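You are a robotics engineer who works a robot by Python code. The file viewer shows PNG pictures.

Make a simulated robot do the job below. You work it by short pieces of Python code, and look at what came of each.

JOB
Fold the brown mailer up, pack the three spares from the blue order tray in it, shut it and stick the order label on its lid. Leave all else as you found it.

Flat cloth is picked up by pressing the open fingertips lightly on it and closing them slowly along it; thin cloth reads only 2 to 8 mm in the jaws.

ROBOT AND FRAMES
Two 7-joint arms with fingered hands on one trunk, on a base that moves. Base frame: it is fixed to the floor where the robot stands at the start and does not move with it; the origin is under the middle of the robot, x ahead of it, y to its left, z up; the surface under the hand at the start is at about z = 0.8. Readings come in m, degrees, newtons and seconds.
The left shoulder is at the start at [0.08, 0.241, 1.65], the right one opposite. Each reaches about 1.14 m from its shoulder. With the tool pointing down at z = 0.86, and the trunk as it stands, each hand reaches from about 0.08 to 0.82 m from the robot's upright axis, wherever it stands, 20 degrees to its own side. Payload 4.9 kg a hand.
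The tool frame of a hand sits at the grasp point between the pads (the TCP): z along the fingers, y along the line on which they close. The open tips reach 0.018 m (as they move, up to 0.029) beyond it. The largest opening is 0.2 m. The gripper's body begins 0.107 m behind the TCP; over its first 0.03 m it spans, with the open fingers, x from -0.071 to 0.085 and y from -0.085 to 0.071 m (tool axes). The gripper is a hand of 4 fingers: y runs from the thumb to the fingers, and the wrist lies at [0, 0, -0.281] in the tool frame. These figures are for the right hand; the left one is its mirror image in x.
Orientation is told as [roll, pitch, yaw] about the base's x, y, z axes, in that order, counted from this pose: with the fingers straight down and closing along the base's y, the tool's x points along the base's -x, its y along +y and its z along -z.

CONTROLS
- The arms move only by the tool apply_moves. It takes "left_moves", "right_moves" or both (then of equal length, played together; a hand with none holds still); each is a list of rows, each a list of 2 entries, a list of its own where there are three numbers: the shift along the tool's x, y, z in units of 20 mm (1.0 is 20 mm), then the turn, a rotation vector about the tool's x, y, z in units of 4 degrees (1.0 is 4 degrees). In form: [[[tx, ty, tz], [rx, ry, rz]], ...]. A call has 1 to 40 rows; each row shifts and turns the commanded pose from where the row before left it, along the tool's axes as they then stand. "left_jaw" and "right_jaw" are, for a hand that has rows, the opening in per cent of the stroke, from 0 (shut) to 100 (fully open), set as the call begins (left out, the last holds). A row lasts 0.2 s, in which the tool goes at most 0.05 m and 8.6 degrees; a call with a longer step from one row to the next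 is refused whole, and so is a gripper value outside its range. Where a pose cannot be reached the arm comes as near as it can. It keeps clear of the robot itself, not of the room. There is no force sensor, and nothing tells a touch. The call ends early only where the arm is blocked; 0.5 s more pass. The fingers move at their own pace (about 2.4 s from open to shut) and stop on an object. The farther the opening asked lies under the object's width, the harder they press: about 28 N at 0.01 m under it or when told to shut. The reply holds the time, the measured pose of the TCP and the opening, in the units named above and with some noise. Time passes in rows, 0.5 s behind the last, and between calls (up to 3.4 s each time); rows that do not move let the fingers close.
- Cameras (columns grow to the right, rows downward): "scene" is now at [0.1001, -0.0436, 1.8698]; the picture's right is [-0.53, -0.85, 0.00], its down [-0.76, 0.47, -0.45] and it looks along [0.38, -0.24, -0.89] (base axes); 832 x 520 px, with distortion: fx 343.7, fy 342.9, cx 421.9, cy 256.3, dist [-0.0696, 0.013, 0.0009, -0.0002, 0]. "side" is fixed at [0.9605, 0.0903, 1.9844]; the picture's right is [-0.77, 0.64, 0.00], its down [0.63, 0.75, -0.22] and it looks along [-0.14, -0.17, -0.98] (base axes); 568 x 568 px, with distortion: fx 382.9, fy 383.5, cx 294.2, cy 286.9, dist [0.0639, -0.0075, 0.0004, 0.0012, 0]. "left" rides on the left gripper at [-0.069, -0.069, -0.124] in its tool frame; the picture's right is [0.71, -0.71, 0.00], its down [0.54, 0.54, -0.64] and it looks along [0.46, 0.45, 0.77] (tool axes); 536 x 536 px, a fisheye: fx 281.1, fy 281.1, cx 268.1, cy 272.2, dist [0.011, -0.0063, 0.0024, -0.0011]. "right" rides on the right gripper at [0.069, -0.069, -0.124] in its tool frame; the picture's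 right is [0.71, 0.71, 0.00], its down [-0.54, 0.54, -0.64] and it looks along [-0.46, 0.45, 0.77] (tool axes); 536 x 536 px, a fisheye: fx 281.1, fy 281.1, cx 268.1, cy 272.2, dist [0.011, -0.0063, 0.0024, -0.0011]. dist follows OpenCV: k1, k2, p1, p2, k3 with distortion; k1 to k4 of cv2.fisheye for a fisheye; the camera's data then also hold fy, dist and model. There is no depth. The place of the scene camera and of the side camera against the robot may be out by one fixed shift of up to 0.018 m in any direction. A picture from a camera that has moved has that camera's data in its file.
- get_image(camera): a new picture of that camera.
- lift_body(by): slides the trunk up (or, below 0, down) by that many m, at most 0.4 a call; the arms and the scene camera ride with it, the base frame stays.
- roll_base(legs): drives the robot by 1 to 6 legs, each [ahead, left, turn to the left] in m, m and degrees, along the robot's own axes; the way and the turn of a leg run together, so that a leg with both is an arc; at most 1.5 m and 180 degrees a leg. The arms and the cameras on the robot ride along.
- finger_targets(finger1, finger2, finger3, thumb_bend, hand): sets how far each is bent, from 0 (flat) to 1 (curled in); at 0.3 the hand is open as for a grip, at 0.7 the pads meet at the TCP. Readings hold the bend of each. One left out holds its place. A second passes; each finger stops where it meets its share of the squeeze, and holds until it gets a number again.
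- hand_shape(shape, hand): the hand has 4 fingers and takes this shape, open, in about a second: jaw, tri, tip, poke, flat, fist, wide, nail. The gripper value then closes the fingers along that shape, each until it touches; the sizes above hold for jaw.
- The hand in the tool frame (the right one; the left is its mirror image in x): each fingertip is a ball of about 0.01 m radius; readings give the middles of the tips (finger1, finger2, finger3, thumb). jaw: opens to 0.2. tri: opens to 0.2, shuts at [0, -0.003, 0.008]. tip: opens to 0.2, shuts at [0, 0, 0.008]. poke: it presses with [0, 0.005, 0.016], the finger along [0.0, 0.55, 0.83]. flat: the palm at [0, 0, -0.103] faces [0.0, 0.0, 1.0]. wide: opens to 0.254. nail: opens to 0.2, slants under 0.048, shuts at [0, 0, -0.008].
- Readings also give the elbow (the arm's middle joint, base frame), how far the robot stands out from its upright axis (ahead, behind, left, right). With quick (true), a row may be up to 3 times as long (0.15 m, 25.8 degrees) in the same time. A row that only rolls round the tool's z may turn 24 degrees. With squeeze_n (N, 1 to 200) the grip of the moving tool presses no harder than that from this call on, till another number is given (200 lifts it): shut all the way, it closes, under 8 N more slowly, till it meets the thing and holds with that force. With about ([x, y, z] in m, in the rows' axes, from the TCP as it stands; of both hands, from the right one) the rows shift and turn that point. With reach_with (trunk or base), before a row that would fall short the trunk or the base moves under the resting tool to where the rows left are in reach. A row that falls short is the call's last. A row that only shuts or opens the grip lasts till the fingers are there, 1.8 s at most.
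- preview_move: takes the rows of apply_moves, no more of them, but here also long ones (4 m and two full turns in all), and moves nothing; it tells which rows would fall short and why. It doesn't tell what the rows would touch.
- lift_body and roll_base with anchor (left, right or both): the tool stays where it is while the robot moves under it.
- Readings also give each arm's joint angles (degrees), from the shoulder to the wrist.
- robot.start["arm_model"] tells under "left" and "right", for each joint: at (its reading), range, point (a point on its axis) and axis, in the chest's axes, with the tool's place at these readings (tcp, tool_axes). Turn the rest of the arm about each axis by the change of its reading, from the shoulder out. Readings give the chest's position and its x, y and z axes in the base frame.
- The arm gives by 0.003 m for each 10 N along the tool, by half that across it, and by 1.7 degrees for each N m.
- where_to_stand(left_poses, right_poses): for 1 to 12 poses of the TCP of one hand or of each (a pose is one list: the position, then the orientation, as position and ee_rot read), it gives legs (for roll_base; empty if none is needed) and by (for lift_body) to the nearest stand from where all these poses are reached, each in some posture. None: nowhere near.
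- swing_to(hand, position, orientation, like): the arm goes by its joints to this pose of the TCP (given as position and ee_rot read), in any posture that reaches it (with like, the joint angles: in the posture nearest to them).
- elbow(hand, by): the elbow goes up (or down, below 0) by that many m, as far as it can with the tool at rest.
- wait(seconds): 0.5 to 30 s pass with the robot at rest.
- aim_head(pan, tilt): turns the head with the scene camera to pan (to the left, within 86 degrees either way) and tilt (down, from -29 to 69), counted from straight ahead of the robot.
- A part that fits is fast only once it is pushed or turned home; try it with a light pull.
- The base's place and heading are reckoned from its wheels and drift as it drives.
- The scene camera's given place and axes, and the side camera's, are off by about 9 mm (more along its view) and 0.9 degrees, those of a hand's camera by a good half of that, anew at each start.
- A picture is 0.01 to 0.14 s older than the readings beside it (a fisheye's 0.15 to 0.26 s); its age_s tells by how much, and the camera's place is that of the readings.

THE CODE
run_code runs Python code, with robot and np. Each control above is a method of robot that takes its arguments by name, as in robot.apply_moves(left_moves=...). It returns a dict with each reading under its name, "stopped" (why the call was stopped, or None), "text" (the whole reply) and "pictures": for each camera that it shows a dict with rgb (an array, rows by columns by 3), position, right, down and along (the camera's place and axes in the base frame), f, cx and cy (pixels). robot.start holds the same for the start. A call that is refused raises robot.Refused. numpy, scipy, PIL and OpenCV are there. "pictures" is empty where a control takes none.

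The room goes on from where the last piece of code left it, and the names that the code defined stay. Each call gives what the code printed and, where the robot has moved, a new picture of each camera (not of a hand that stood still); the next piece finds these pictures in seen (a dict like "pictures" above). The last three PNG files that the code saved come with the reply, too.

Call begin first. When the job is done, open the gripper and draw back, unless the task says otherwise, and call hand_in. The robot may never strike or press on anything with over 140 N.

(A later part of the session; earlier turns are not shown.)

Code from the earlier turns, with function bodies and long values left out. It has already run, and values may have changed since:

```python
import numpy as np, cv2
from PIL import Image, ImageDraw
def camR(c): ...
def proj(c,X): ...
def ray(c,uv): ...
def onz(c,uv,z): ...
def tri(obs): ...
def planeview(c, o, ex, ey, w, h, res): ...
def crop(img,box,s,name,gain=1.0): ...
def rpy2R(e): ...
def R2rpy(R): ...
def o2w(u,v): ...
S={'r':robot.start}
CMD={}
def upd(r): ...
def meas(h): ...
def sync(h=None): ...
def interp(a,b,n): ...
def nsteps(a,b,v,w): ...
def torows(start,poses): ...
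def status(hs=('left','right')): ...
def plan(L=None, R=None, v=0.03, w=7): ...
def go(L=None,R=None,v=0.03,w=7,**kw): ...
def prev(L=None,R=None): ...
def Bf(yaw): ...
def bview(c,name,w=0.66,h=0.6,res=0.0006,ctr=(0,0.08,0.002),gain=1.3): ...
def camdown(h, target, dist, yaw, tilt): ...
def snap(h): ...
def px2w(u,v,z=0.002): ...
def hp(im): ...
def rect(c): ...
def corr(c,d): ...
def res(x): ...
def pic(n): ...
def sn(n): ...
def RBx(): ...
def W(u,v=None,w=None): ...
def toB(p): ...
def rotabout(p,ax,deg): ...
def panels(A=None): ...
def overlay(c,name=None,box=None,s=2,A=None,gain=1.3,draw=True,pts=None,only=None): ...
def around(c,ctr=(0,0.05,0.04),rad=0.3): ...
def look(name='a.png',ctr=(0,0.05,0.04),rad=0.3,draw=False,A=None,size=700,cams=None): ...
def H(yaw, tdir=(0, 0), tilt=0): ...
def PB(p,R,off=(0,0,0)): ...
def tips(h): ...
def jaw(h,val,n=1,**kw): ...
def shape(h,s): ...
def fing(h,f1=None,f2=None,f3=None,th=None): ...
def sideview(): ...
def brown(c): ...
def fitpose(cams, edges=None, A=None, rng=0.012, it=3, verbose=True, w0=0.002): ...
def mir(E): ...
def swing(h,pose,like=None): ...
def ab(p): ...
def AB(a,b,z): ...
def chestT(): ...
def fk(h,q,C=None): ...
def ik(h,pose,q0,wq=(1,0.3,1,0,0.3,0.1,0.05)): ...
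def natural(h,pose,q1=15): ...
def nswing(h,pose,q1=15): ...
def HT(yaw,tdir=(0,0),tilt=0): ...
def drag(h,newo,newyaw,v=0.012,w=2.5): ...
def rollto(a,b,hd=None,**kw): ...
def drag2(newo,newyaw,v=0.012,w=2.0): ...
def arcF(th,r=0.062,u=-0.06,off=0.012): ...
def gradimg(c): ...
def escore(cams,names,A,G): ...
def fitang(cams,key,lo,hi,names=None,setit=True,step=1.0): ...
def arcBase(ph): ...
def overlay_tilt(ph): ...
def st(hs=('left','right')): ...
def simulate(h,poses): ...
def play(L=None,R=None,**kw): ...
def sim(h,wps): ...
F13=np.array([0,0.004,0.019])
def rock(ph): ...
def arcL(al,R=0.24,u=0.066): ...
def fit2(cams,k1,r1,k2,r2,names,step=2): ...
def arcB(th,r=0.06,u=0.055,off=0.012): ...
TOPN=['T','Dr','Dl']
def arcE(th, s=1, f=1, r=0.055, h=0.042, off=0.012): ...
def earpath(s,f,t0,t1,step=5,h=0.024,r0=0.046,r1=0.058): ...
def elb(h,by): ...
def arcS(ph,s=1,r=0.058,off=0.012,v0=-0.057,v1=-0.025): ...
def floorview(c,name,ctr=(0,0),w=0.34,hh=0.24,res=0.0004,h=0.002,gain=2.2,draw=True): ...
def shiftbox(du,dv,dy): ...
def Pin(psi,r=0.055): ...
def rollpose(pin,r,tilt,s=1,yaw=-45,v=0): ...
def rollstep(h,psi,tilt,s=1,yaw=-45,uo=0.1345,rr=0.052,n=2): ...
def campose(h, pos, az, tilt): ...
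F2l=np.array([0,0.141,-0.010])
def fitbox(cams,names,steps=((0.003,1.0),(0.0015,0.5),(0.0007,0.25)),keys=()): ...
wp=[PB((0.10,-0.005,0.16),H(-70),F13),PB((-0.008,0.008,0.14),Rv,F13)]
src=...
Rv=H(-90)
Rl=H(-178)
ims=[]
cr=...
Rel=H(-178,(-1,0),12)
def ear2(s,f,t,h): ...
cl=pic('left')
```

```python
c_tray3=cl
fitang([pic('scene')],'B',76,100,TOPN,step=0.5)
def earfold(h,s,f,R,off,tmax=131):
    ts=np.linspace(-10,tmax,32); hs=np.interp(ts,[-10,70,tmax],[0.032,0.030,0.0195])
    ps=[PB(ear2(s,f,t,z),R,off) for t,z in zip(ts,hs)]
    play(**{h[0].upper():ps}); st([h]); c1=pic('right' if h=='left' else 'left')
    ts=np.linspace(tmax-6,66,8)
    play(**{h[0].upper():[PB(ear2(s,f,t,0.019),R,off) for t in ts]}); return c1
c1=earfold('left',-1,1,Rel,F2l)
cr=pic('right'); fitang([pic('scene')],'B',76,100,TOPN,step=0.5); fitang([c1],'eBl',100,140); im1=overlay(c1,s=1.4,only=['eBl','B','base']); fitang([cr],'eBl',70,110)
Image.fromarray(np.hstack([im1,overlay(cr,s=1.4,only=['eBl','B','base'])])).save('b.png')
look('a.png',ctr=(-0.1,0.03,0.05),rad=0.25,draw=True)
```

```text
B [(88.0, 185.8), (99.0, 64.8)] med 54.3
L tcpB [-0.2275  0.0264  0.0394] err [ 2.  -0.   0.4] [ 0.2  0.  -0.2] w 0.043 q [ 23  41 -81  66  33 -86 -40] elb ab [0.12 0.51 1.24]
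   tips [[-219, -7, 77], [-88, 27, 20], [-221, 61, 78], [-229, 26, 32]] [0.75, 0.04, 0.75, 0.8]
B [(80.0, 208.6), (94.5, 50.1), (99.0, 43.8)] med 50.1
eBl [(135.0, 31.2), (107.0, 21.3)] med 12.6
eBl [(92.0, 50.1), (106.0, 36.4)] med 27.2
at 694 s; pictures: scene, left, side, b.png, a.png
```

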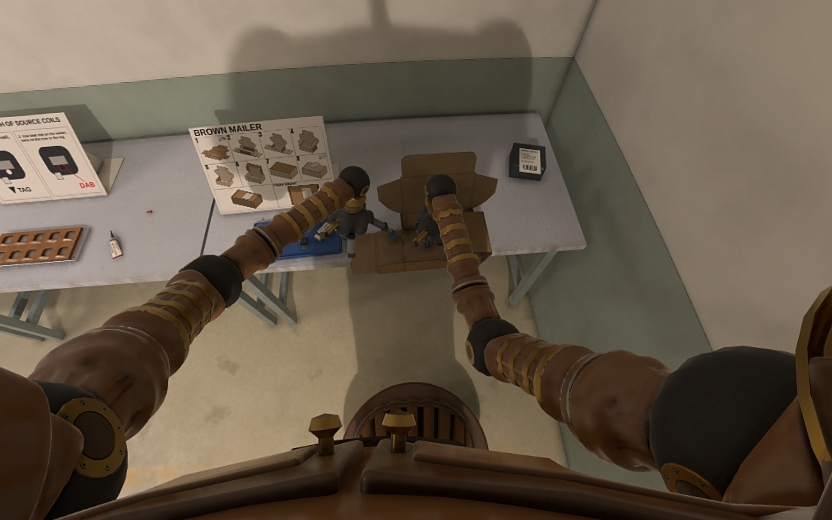

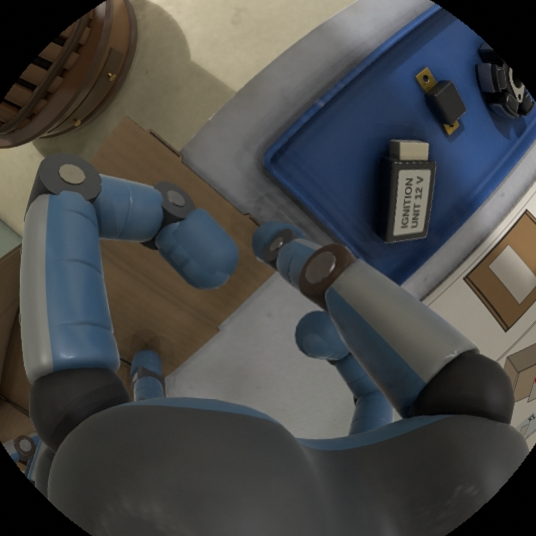

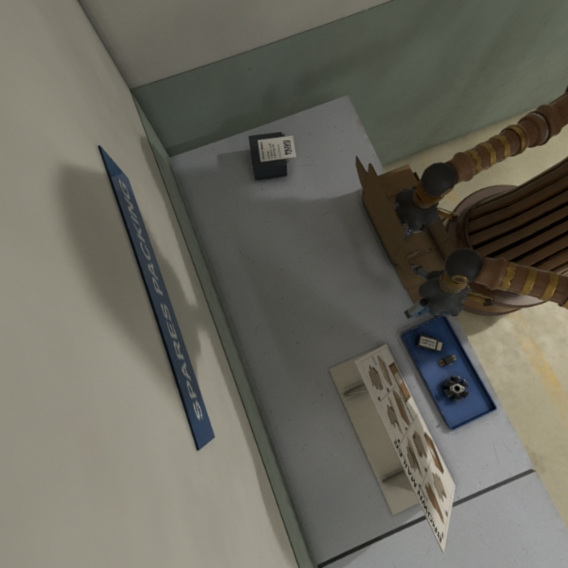

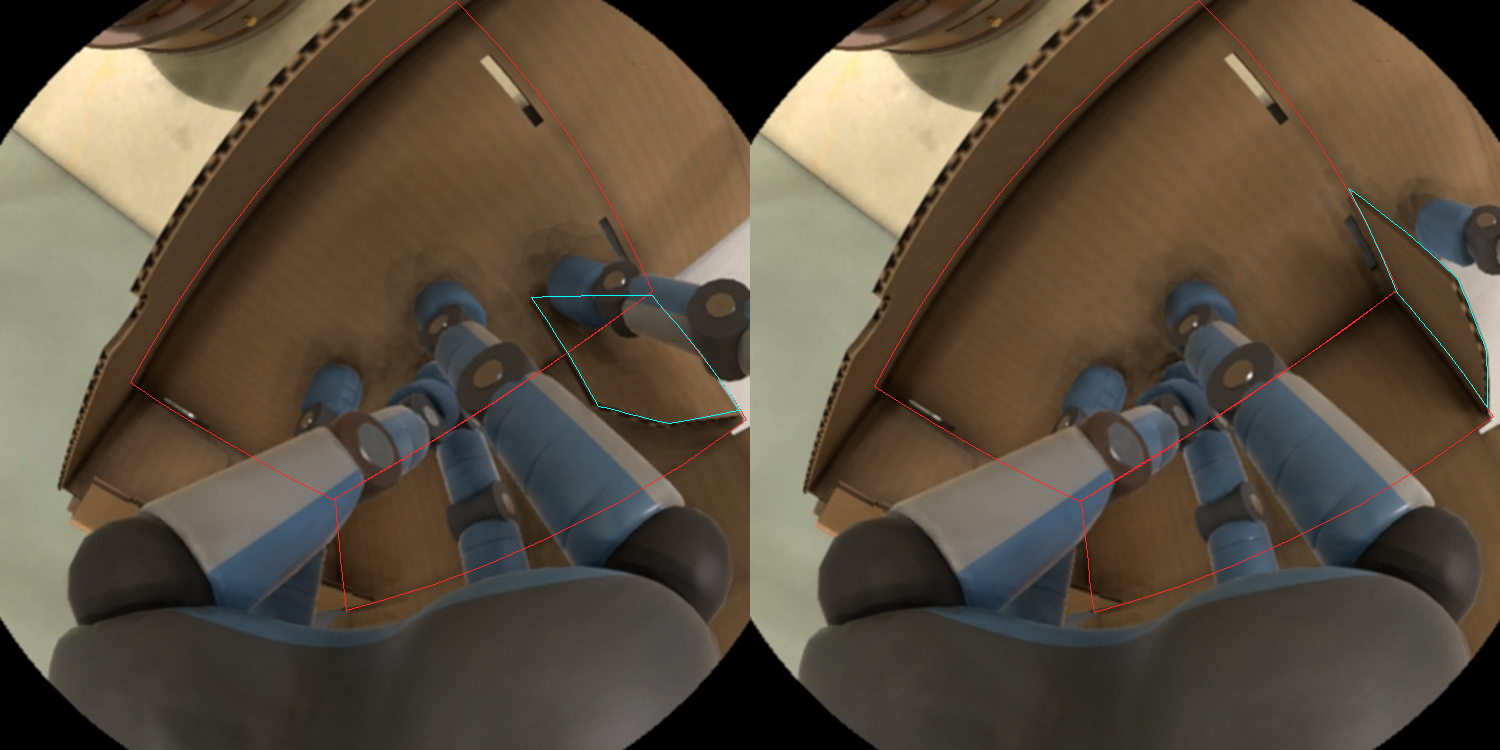

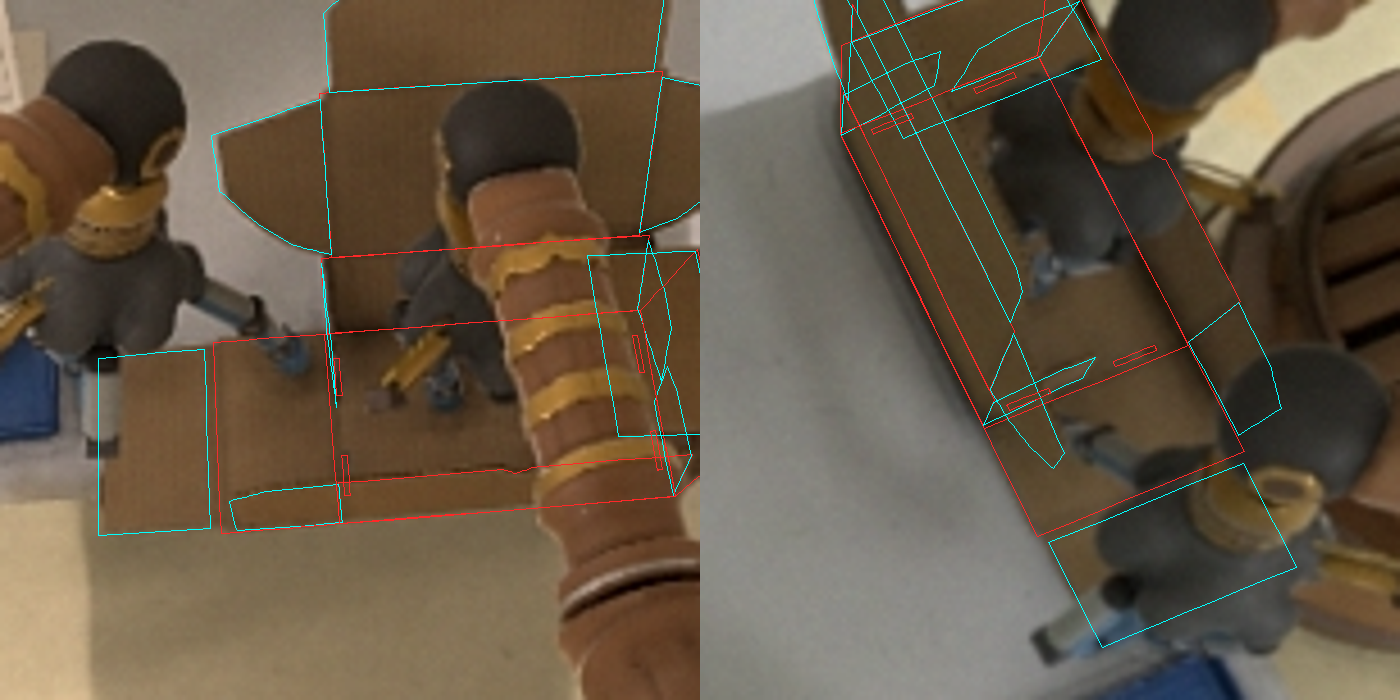

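```python
Ref=H(-170,(-1,0),12)
wp=[PB((-0.17,0.0,0.05),Rel,F2l),PB((-0.17,-0.02,0.105),Rel,F2l),PB((-0.165,-0.12,0.105),Ref,F2l),PB(ear2(-1,-1,-16,0.032),Ref,F2l)]
sim('left',wp)
go(L=wp,v=0.02); st(['left'])
c1=earfold('left',-1,-1,Ref,F2l)
cr=pic('right'); fitang([cr],'F',74,95,['F'],step=0.5); fitang([c1],'eFl',100,140); im1=overlay(c1,s=1.4,only=['eFl','F','base']); fitang([cr,pic('scene')],'eFl',70,110)
Image.fromarray(np.hstack([im1,overlay(cr,s=1.4,only=['eFl','F','base'])])).save('b.png')
look('a.png',ctr=(-0.1,0.0,0.05),rad=0.25,draw=True)
```

```text
[ 35  40 -85  74  31 -90 -44] elb [0.09 0.57 1.22] wr [0.4  0.31 1.13] 0.0
[ 41  38 -87  81  30 -93 -44] elb [0.07 0.59 1.22] wr [0.38 0.32 1.14] 0.0
[ 43  38 -88  87  30 -97 -43] elb [0.06 0.6  1.22] wr [0.37 0.32 1.17] 0.0
[  45   39  -89   92   30 -101  -42] elb [0.06 0.61 1.22] wr [0.36 0.32 1.2 ] 0.0
[  51   35  -93   98   27 -104  -38] elb [0.03 0.61 1.2 ] wr [0.32 0.32 1.2 ] 0.0
[  57   32  -99  104   24 -106  -35] elb [-0.01  0.62  1.18] wr [0.28 0.32 1.2 ] 0.0
[  65   30 -106  109   21 -108  -31] elb [-0.04  0.62  1.17] wr [0.24 0.32 1.2 ] 0.0
[  64   29 -106  103   20 -103  -32] elb [-0.04  0.61  1.17] wr [0.25 0.31 1.16] 0.0
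[  62   28 -106   98   19  -98  -33] elb [-0.04  0.6   1.17] wr [0.25 0.31 1.13] 0.0
[  62   28 -106   98   19  -98  -33] elb [-0.04  0.6   1.17] wr [0.25 0.31 1.13] 0.0
L tcpB [-0.2965 -0.1317  0.051 ] err [ 0.8  0.  -0.1] [-0.  -0.2  0.1] w 0.043 q [  62   30 -107   98   20  -98  -31] elb ab [-0.03  0.61  1.17]
   tips [[-283, -165, 88], [-160, -107, 33], [-295, -97, 91], [-298, -132, 43]] [0.75, 0.04, 0.75, 0.8]
L tcpB [-0.2271 -0.0547  0.0391] err [0.4 1.2 0.5] [ 0.3 -0.3  0.2] w 0.043 q [ 35  32 -87  81  25 -93 -29] elb ab [0.05 0.54 1.19]
   tips [[-214, -88, 76], [-95, -28, 19], [-226, -21, 79], [-228, -55, 32]] [0.75, 0.12, 0.75, 0.8]
F [(89.0, 51.0), (95.0, 36.8), (81.5, 10.3)] med 10.1
eFl [(131.0, 12.8), (108.0, 9.0), (101.0, 7.3)] med 4.0
eFl [(97.0, 46.2), (91.0, 44.1), (71.0, 15.5)] med 22.2
at 708 s; pictures: scene, left, side, b.png, a.png
```

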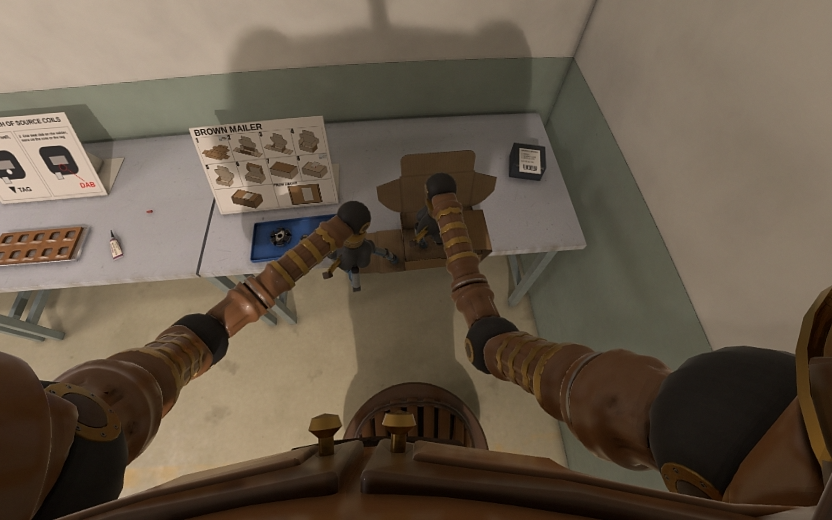

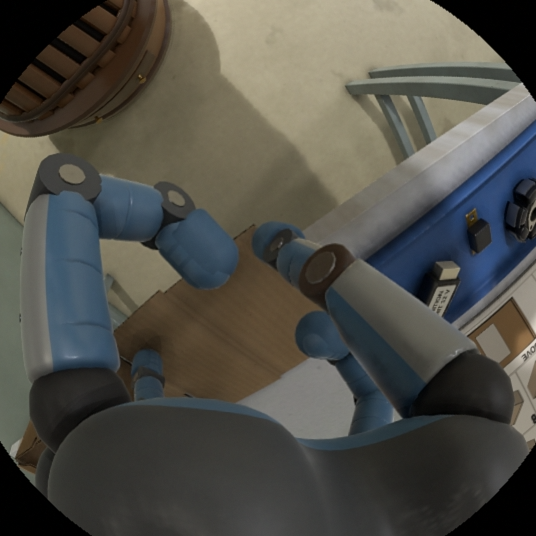

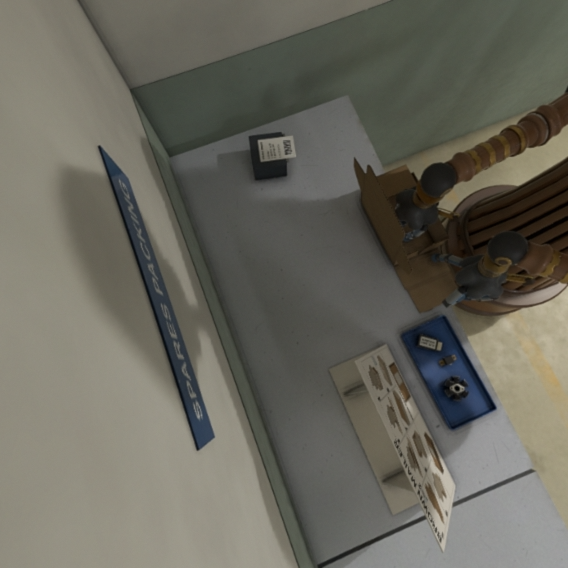

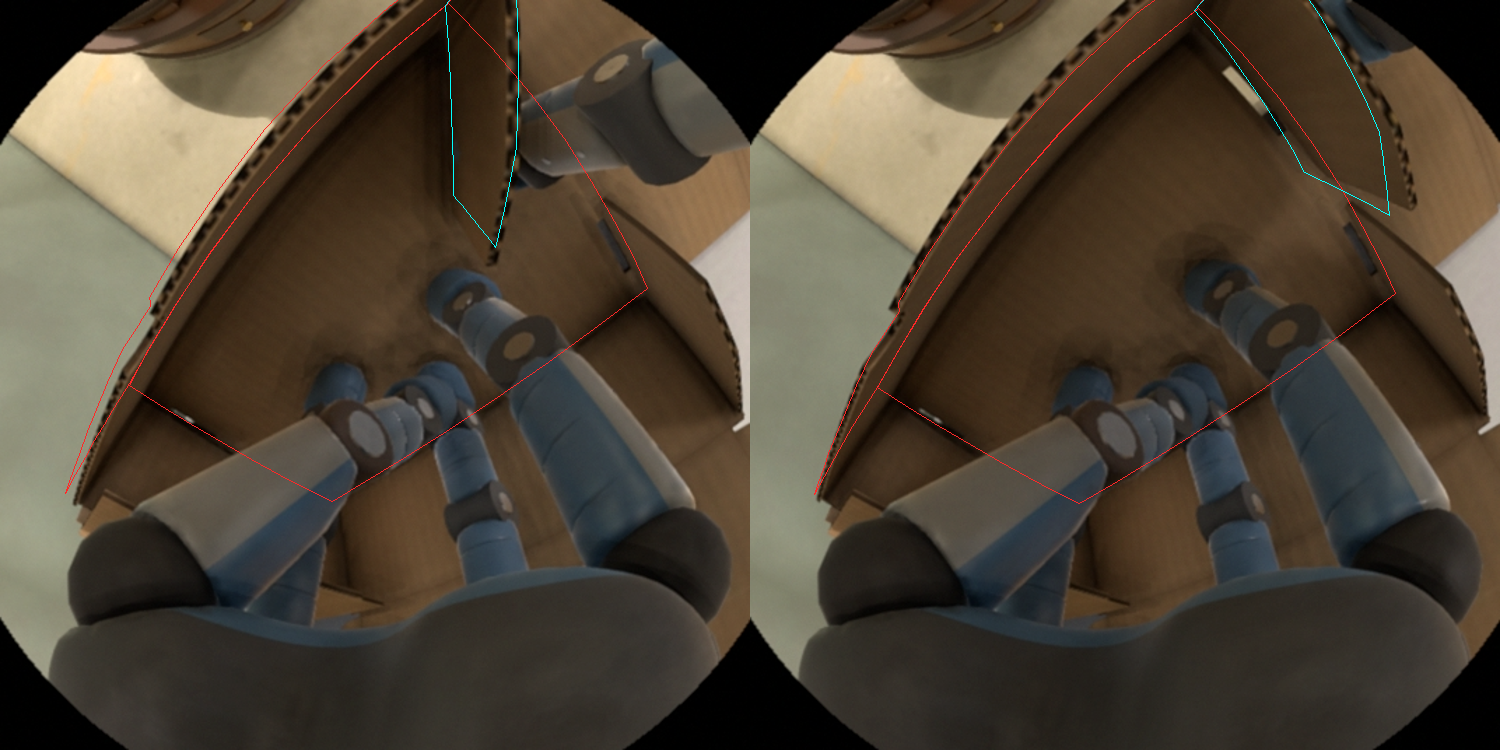

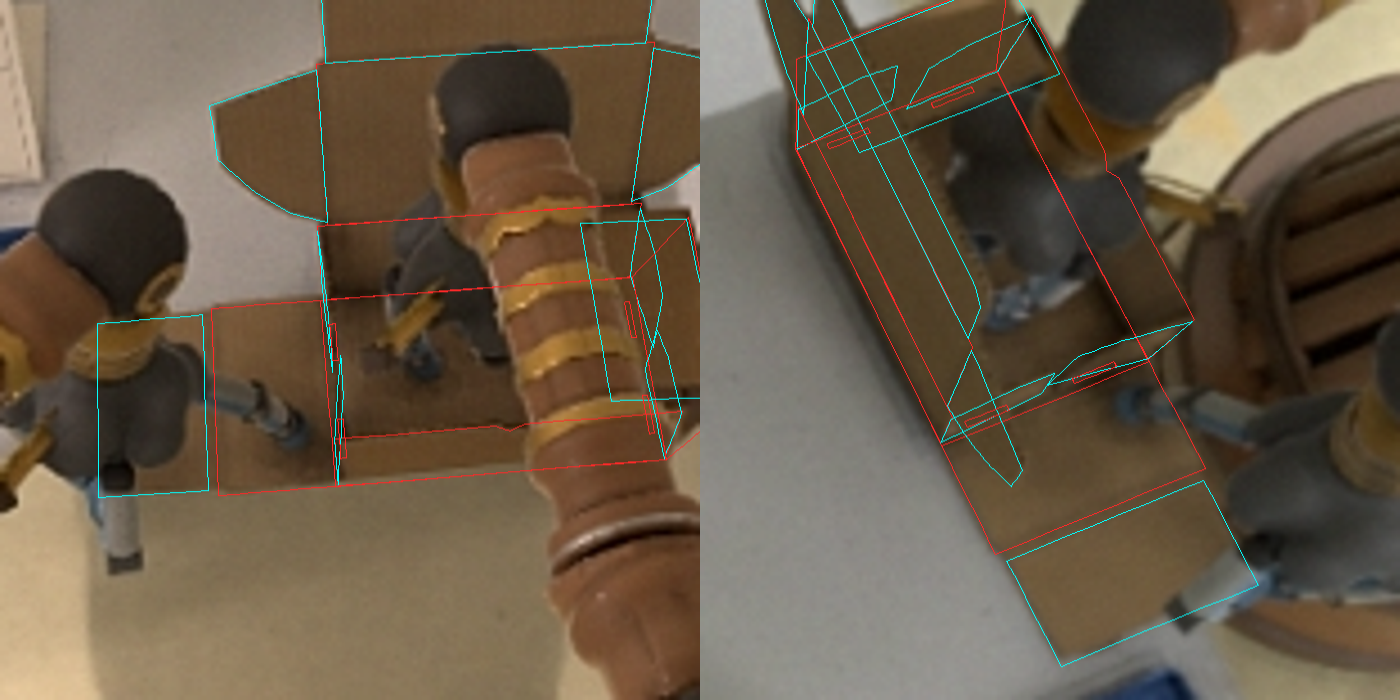

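```python
fitbox([cr],['slotl1','slotr-1','eBl','eFl','F'],steps=((0.001,0.4),(0.0005,0.2)),keys=['F','eFl','eBl'])
Rsl=H(-118,(0.47,0.88),38)
wp=[PB((-0.175,-0.06,0.045),Ref,F2l),PB((-0.19,-0.12,0.045),H(-150),F2l),PB((-0.195,-0.125,0.03),H(-130,(0.6,0.8),25),F2l),PB((-0.19,-0.11,-0.025),Rsl,F2l),PB((-0.178,-0.057,-0.024),Rsl,F2l)]
sim('left',wp); prev(L=wp);
```

```text
score 128.6 moved [0. 0. 0.] 0.0 ab [0.3889 0.0699 0.8   ] -17.65 {'F': 89.0, 'eFl': 97.0, 'eBl': 92.0}
[ 55  32 -98  93  23 -98 -35] elb [-0.    0.61  1.18] wr [0.3  0.33 1.14] 0.0
[  79   26 -114  102   21  -94  -27] elb [-0.1   0.61  1.16] wr [0.23 0.36 1.13] 0.0
[  98   29 -132  106   22  -80  -16] elb [-0.16  0.64  1.16] wr [0.17 0.4  1.1 ] 0.0
[ 107   33 -145  105   18  -59   -4] elb [-0.21  0.66  1.17] wr [0.1  0.41 1.05] 0.0017
[ 107   34 -147   98    7  -39   14] elb [-0.21  0.66  1.17] wr [0.09 0.43 0.99] 0.0594
[ 107   28 -147   85  -13  -24   38] elb [-0.2   0.63  1.16] wr [0.08 0.43 0.92] 0.1019
[  98   25 -145   80   -8  -25   35] elb [-0.17  0.61  1.15] wr [0.08 0.38 0.9 ] 0.0
[  98   25 -145   80   -8  -25   35] elb [-0.17  0.61  1.15] wr [0.08 0.38 0.9 ] 0.0
every row is in reach
left fingertips at the last pose, as now bent (base frame): [[0.278, 0.201, 0.712], [0.391, 0.134, 0.775], [0.327, 0.25, 0.712], [0.323, 0.204, 0.675]]
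at 708 s; pictures: scene, side
```

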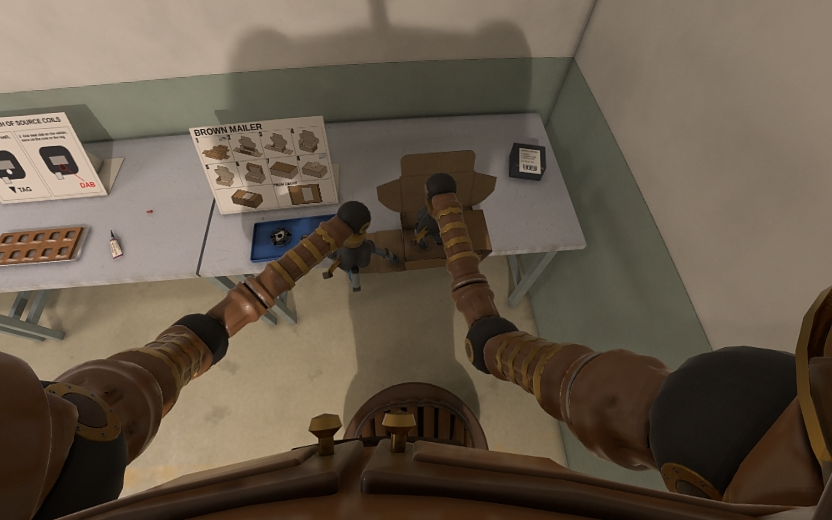

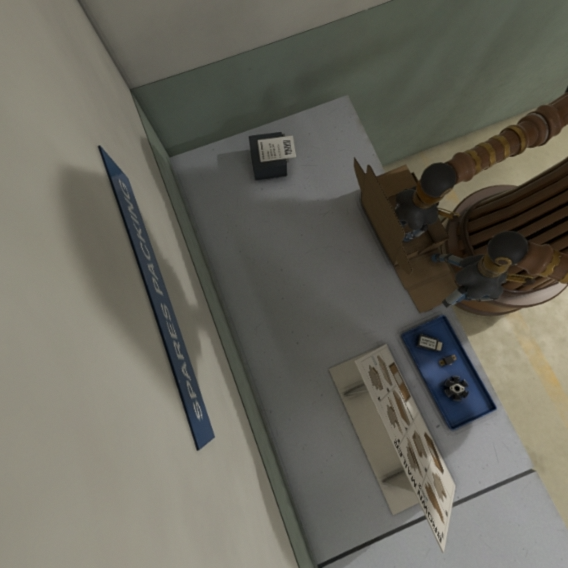

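```python
t=PB((-0.20,-0.14,0.07),H(-140,(0.6,0.8),12),F2l)
go(L=[wp[0],PB((-0.19,-0.11,0.06),H(-160),F2l)],v=0.02); st(['left'])
for po in (t,wp[-1]):
    q,e=natural('left',po,20); print(np.round(q),round(e,2),np.round(ab(fk('left',q)[2][3]),2))
elb('left',-0.08)
sim('left',[t]+wp[2:])
```

```text
L tcpB [-0.321  -0.1578  0.0507] err [1.5 0.4 0.7] [ 0.3 -0.2 -0.1] w 0.043 q [  83   29 -117  104   26  -90  -31] elb ab [-0.1   0.63  1.17]
   tips [[-310, -190, 89], [-191, -111, 61], [-333, -125, 90], [-321, -158, 43]] [0.75, 0.1, 0.75, 0.8]
[ 20. -23. -16. 113.   1. -82. -53.] 0.0 [-0.3   0.39  1.14]
[ 20. -17. -19.  79.  23. -31. -46.] 0.0 [-0.26  0.4   1.13]
left elbow [-0.15  0.55  1.13] [ 101.   16. -120.  104.   14.  -96.  -45.]
[ 107   22 -130  108   17  -90  -34] elb [-0.18  0.59  1.14] wr [0.19 0.4  1.13] 0.0
[ 107   33 -143  113   19  -74  -10] elb [-0.21  0.66  1.17] wr [0.11 0.4  1.11] 0.007
[ 107   35 -147  103   14  -48    6] elb [-0.21  0.67  1.18] wr [0.09 0.43 1.02] 0.0294
[ 107   32 -147   92   -1  -31   24] elb [-0.2   0.65  1.17] wr [0.09 0.44 0.96] 0.0861
[ 103   27 -147   82  -12  -25   38] elb [-0.18  0.62  1.15] wr [0.08 0.41 0.91] 0.05
[  98   25 -145   79   -8  -25   36] elb [-0.16  0.6   1.15] wr [0.08 0.38 0.9 ] 0.0
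at 711 s; pictures: scene, right, left, side
```

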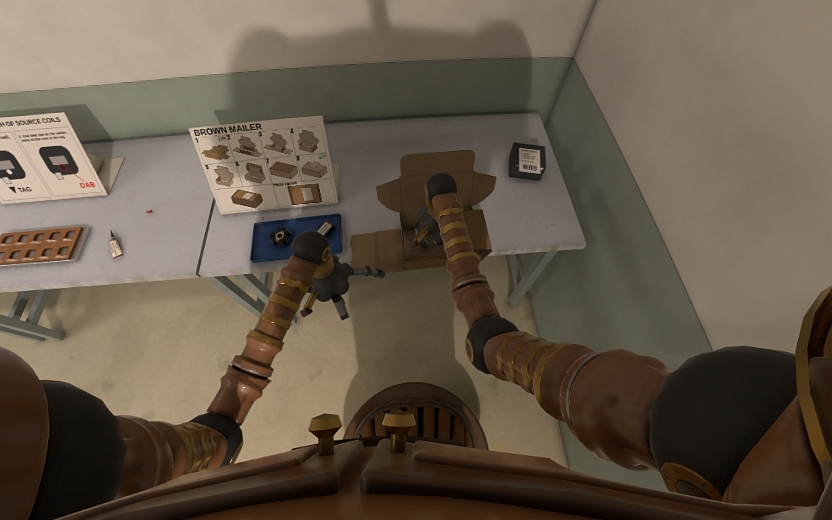

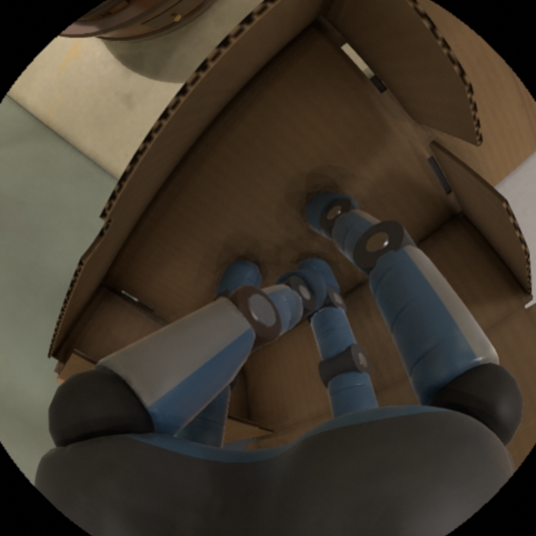

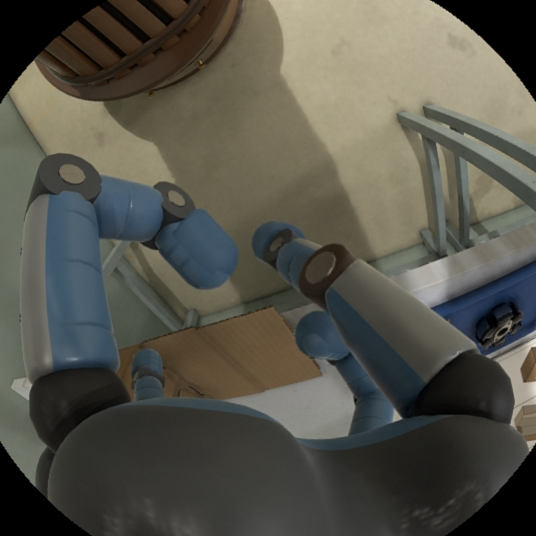

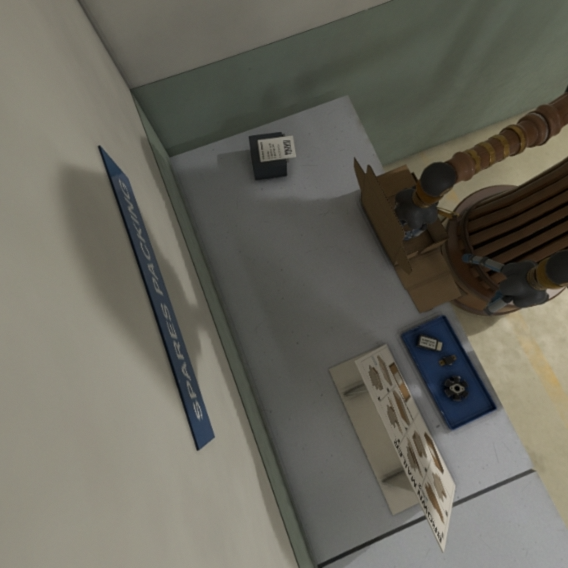

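```python
def swingpath(h,q1):
    q0=np.array(S['r'][h+'_joint angles'],float)
    for s in np.linspace(0,1,6):
        p,R,pts=fk(h,q0+s*(np.array(q1)-q0)); print(np.round(toB(p),3),'elb',np.round(ab(pts[3]),2))
t=PB((-0.21,-0.17,0.10),H(-140,(0.6,0.8),8),F2l)
go(L=t,v=0.025); st(['left'])
q,e=natural('left',t,20); print(np.round(q),e); swingpath('left',q)
```

```text
L tcpB [-0.3174 -0.2555  0.0687] err [-1.   2.9 -2.3] [ 0.3 -0.3 -0.1] w 0.043 q [ 104   38 -142  120   21  -80   -3] elb ab [-0.2  0.7  1.2]
   tips [[-299, -286, 106], [-213, -169, 98], [-344, -234, 109], [-317, -255, 61]] [0.75, 0.1, 0.75, 0.8]
[ 20. -25. -17. 120.  -2. -90. -53.] 0.0007054613056004243
[-0.319 -0.259  0.069] elb [-0.2  0.7  1.2]
[-0.242 -0.085  0.184] elb [-0.12  0.62  1.16]
[-0.196 -0.011  0.267] elb [-0.1   0.52  1.13]
[-0.192 -0.016  0.264] elb [-0.13  0.44  1.12]
[-0.226 -0.098  0.179] elb [-0.21  0.39  1.12]
[-0.316 -0.258  0.071] elb [-0.32  0.39  1.14]
at 713 s; pictures: scene, right, left, side
```

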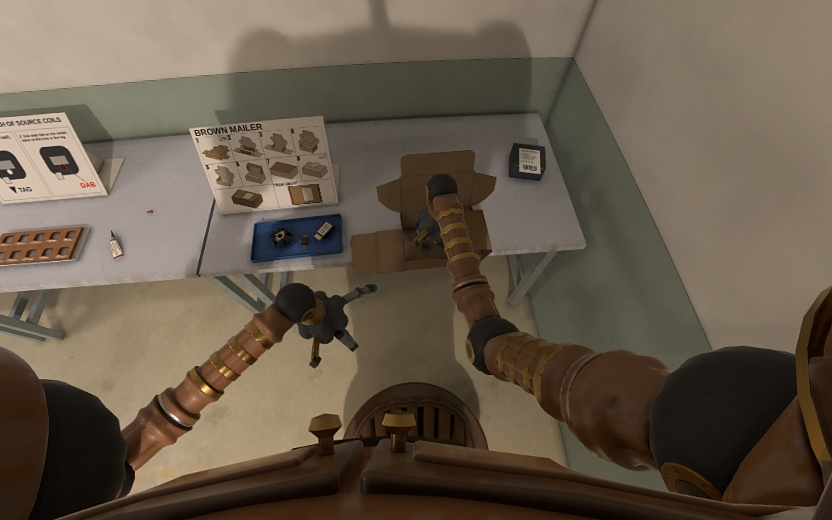

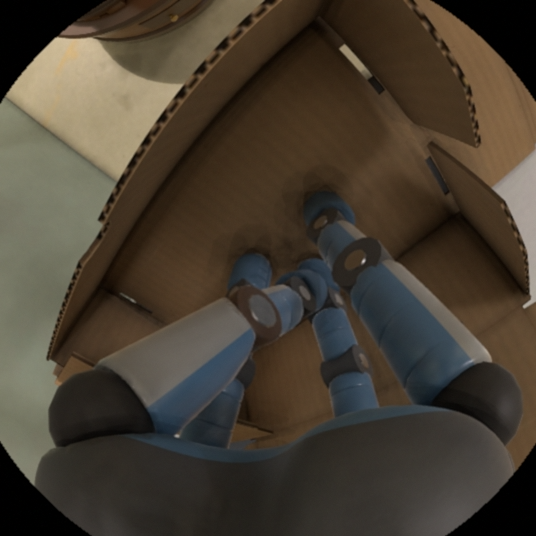

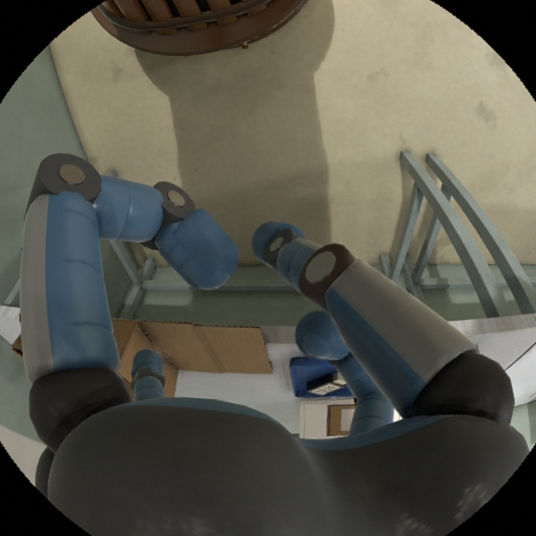

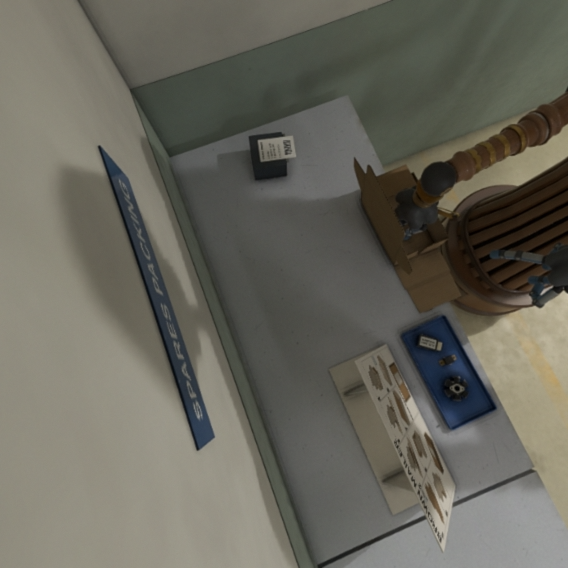

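```python
def repost(h,q1s,dry=False):
    pose=CMD[h]; q=np.array(S['r'][h+'_joint angles'],float)
    for q1 in q1s:
        q0=q.copy(); d=q1-q[0]; q0[0]=q1; q0[2]-=d
        qn,e=ik(h,pose,q0,wq=(10,0.1,0.1,0,0.1,0.1,0.05))
        ex=np.linalg.norm(fk(h,(q+qn)/2)[0]-pose[0]); print(np.round(qn),round(e,2),'exc',round(ex,3),np.round(ab(fk(h,qn)[2][3]),2))
        if not dry:
            assert e<1 and ex<0.04; swing(h,pose,like=qn); qn=np.array(S['r'][h+'_joint angles'],float)
        q=qn
t=PB((-0.20,-0.125,0.13),H(-160),F2l)
go(L=t,v=0.025); st(['left'])
repost('left',[80,60,40,20],dry=True)
```

```text
L tcpB [-0.3349 -0.1713  0.1187] err [-2.4  2.  -1.3] [ 0.2  0.1 -0.2] w 0.043 q [  76   44 -118  115   37  -91  -17] elb ab [-0.06  0.72  1.23]
   tips [[-324, -203, 157], [-204, -125, 128], [-347, -139, 158], [-335, -171, 111]] [0.75, 0.1, 0.75, 0.8]
[  80.   37. -116.  115.   33.  -95.  -22.] 0.0 exc 0.002 [-0.08  0.69  1.2 ]
[  60.   64. -126.  115.   49.  -73.    2.] 0.0 exc 0.008 [0.06 0.76 1.34]
[  40.   84. -141.  115.   57.  -49.   23.] 0.0 exc 0.011 [0.19 0.7  1.49]
[  35.   88. -145.  115.   57.  -43.   28.] 0.44 exc 0.001 [0.21 0.67 1.52]
at 715 s; pictures: scene, left, side
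```

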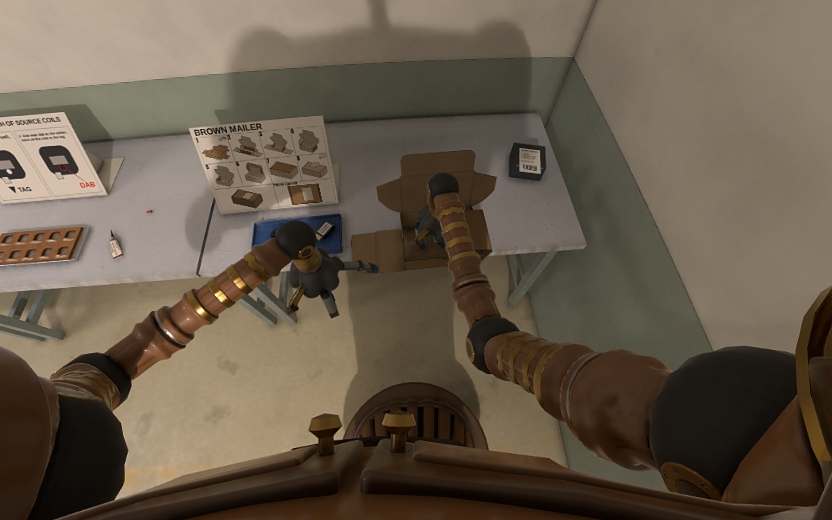

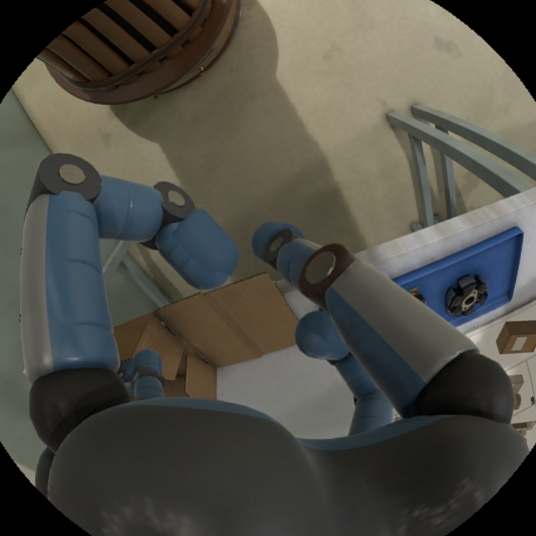

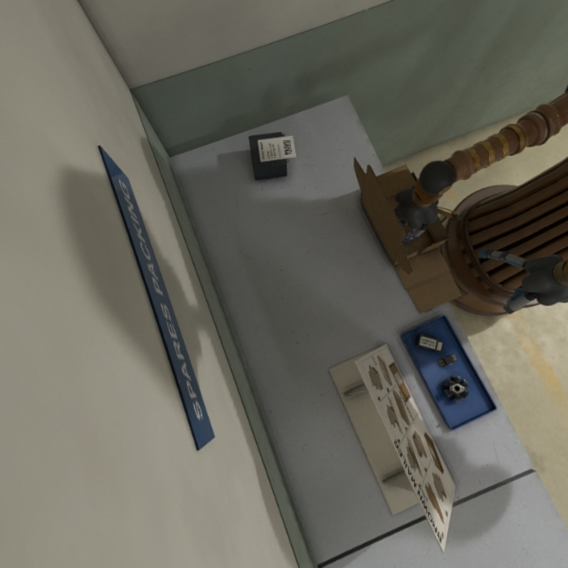

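```python
def repost(h,q3s,dry=False):
    pose=CMD[h]; q=np.array(S['r'][h+'_joint angles'],float)
    for q3 in q3s:
        q0=q.copy(); d=q3-q[2]; q0[2]=q3; q0[0]-=d*0.7
        qn,e=ik(h,pose,q0,wq=(0.1,0.1,10,0,0.1,0.1,0.05))
        ex=np.linalg.norm(fk(h,(q+qn)/2)[0]-pose[0]); print(np.round(qn),round(e,2),'exc',round(ex,3),np.round(ab(fk(h,qn)[2][3]),2))
        if not dry:
            assert e<1 and ex<0.04; swing(h,pose,like=qn); qn=np.array(S['r'][h+'_joint angles'],float)
        q=qn
t=PB((-0.21,0.01,0.12),H(-160),F2l)
go(L=t,v=0.025); st(['left'])
repost('left',[-70,-50,-30],dry=True)
```

```text
L tcpB [-0.3426 -0.0366  0.1069] err [-0.1  1.7 -3.1] [ 0.2  0.1 -0.2] w 0.043 q [ 58  44 -99  95  43 -87 -26] elb ab [0.03 0.68 1.24]
   tips [[-331, -68, 146], [-212, 10, 116], [-355, -4, 146], [-342, -36, 99]] [0.75, 0.1, 0.75, 0.8]
[  53.   20.  -70.   95.   19. -101.  -48.] 0.0 exc 0.03 [-0.04  0.55  1.15]
[  40.   13.  -50.   95.   10. -103.  -56.] 0.0 exc 0.008 [-0.05  0.5   1.14]
[  24.   11.  -30.   95.    5. -104.  -61.] 0.0 exc 0.004 [-0.06  0.47  1.13]
at 717 s; pictures: scene, right, left, side
```

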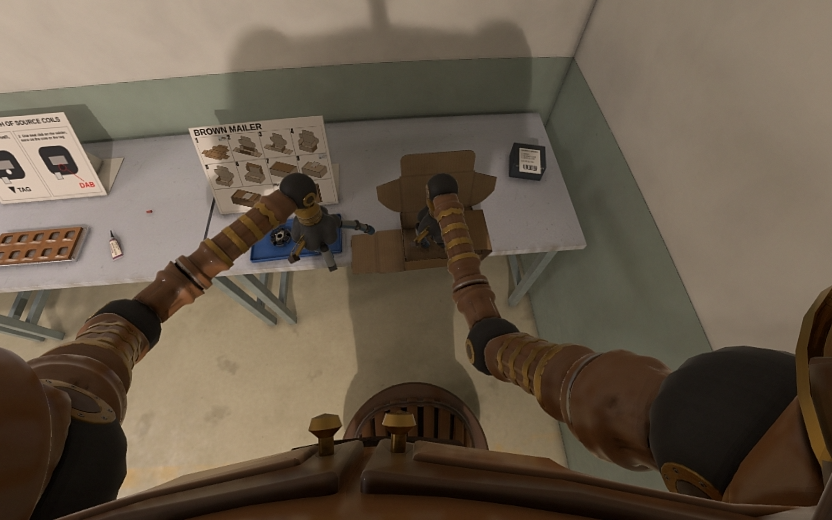

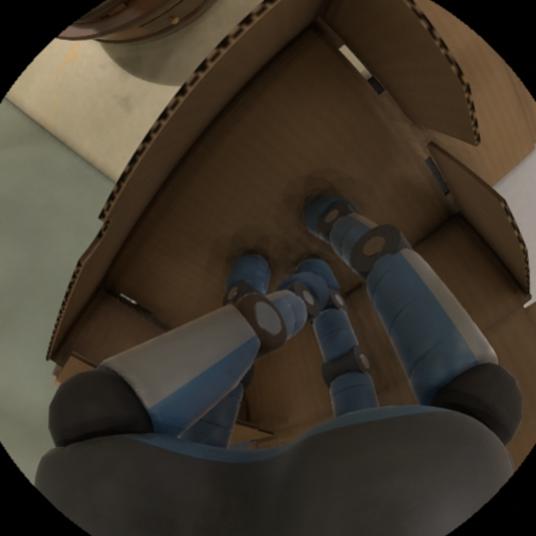

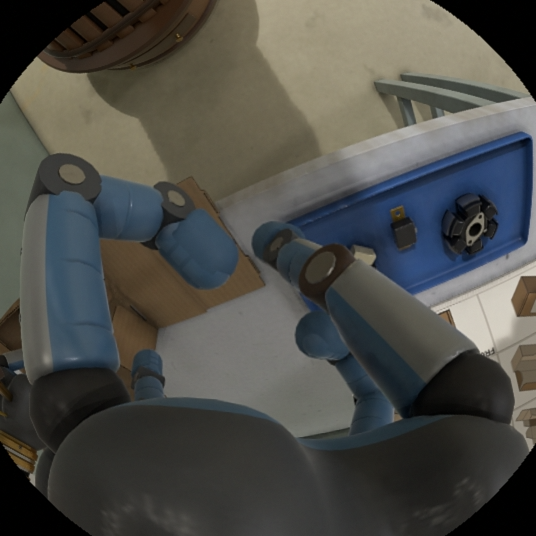

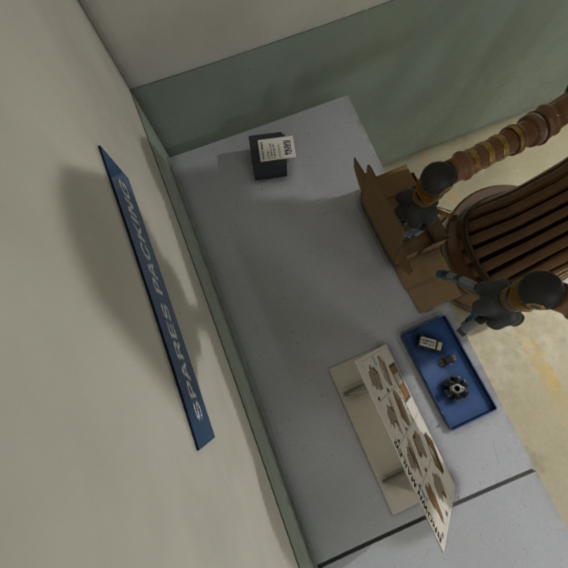

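```python
repost('left',[-85,-70,-50,-30,-10]); st(['left'])
wp=[PB((-0.195,-0.12,0.06),H(-145,(0.6,0.8),8),F2l),PB((-0.195,-0.125,0.03),H(-130,(0.6,0.8),25),F2l),PB((-0.19,-0.11,-0.025),Rsl,F2l),PB((-0.178,-0.057,-0.024),Rsl,F2l)]
go(L=wp[:3],v=0.025); st()
cl=pic('left'); overlay(cl,'b.png',s=1.4,only=['Sl','Il','base'],pts=[W(-0.178,-0.057,-0.024)])
```

```text
[ 59.  30. -85.  95.  30. -97. -38.] 0.0 exc 0.007 [-0.01  0.61  1.18]
[  53.   20.  -70.   95.   19. -101.  -48.] 0.0 exc 0.006 [-0.04  0.55  1.15]
[  40.   13.  -50.   94.   10. -103.  -56.] 0.0 exc 0.007 [-0.05  0.5   1.14]
[  24.   11.  -30.   94.    5. -103.  -61.] 0.0 exc 0.003 [-0.06  0.47  1.13]
[   7.   10.  -10.   94.    2. -104.  -64.] 0.0 exc 0.002 [-0.06  0.45  1.13]
L tcpB [-0.3418 -0.0388  0.1094] err [ 0.7 -0.6 -0.6] [ 0.3 -0.4  0.1] w 0.043 q [  10    9  -13   96    2 -104  -64] elb ab [-0.06  0.45  1.13]
   tips [[-331, -71, 148], [-212, 8, 120], [-354, -6, 149], [-342, -39, 102]] [0.75, 0.1, 0.75, 0.8]
L tcpB [-0.24   -0.2047 -0.1208] err [-0.8 -2.  -1.1] [-0.1  0.  -0.1] w 0.043 q [ 12 -23 -12  84  26 -29 -48] elb ab [-0.31  0.41  1.14]
   tips [[-222, -242, -90], [-191, -114, -28], [-282, -210, -90], [-238, -200, -127]] [0.75, 0.1, 0.75, 0.8]
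R tcpB [-0.0086  0.0022  0.0318] err [-0.6  1.2  6.8] [0.8 0.4 0. ] w 0.0001 q [-28  19  20  72  -6 -89   6] elb ab [-0.03  0.03  1.16]
   tips [[-40, 7, 13], [-8, 34, 14], [15, 6, 15], [-9, 26, 39]] [0.57, 0.57, 0.59, 0.78]
at 730 s; pictures: scene, right, left, side, b.png
```

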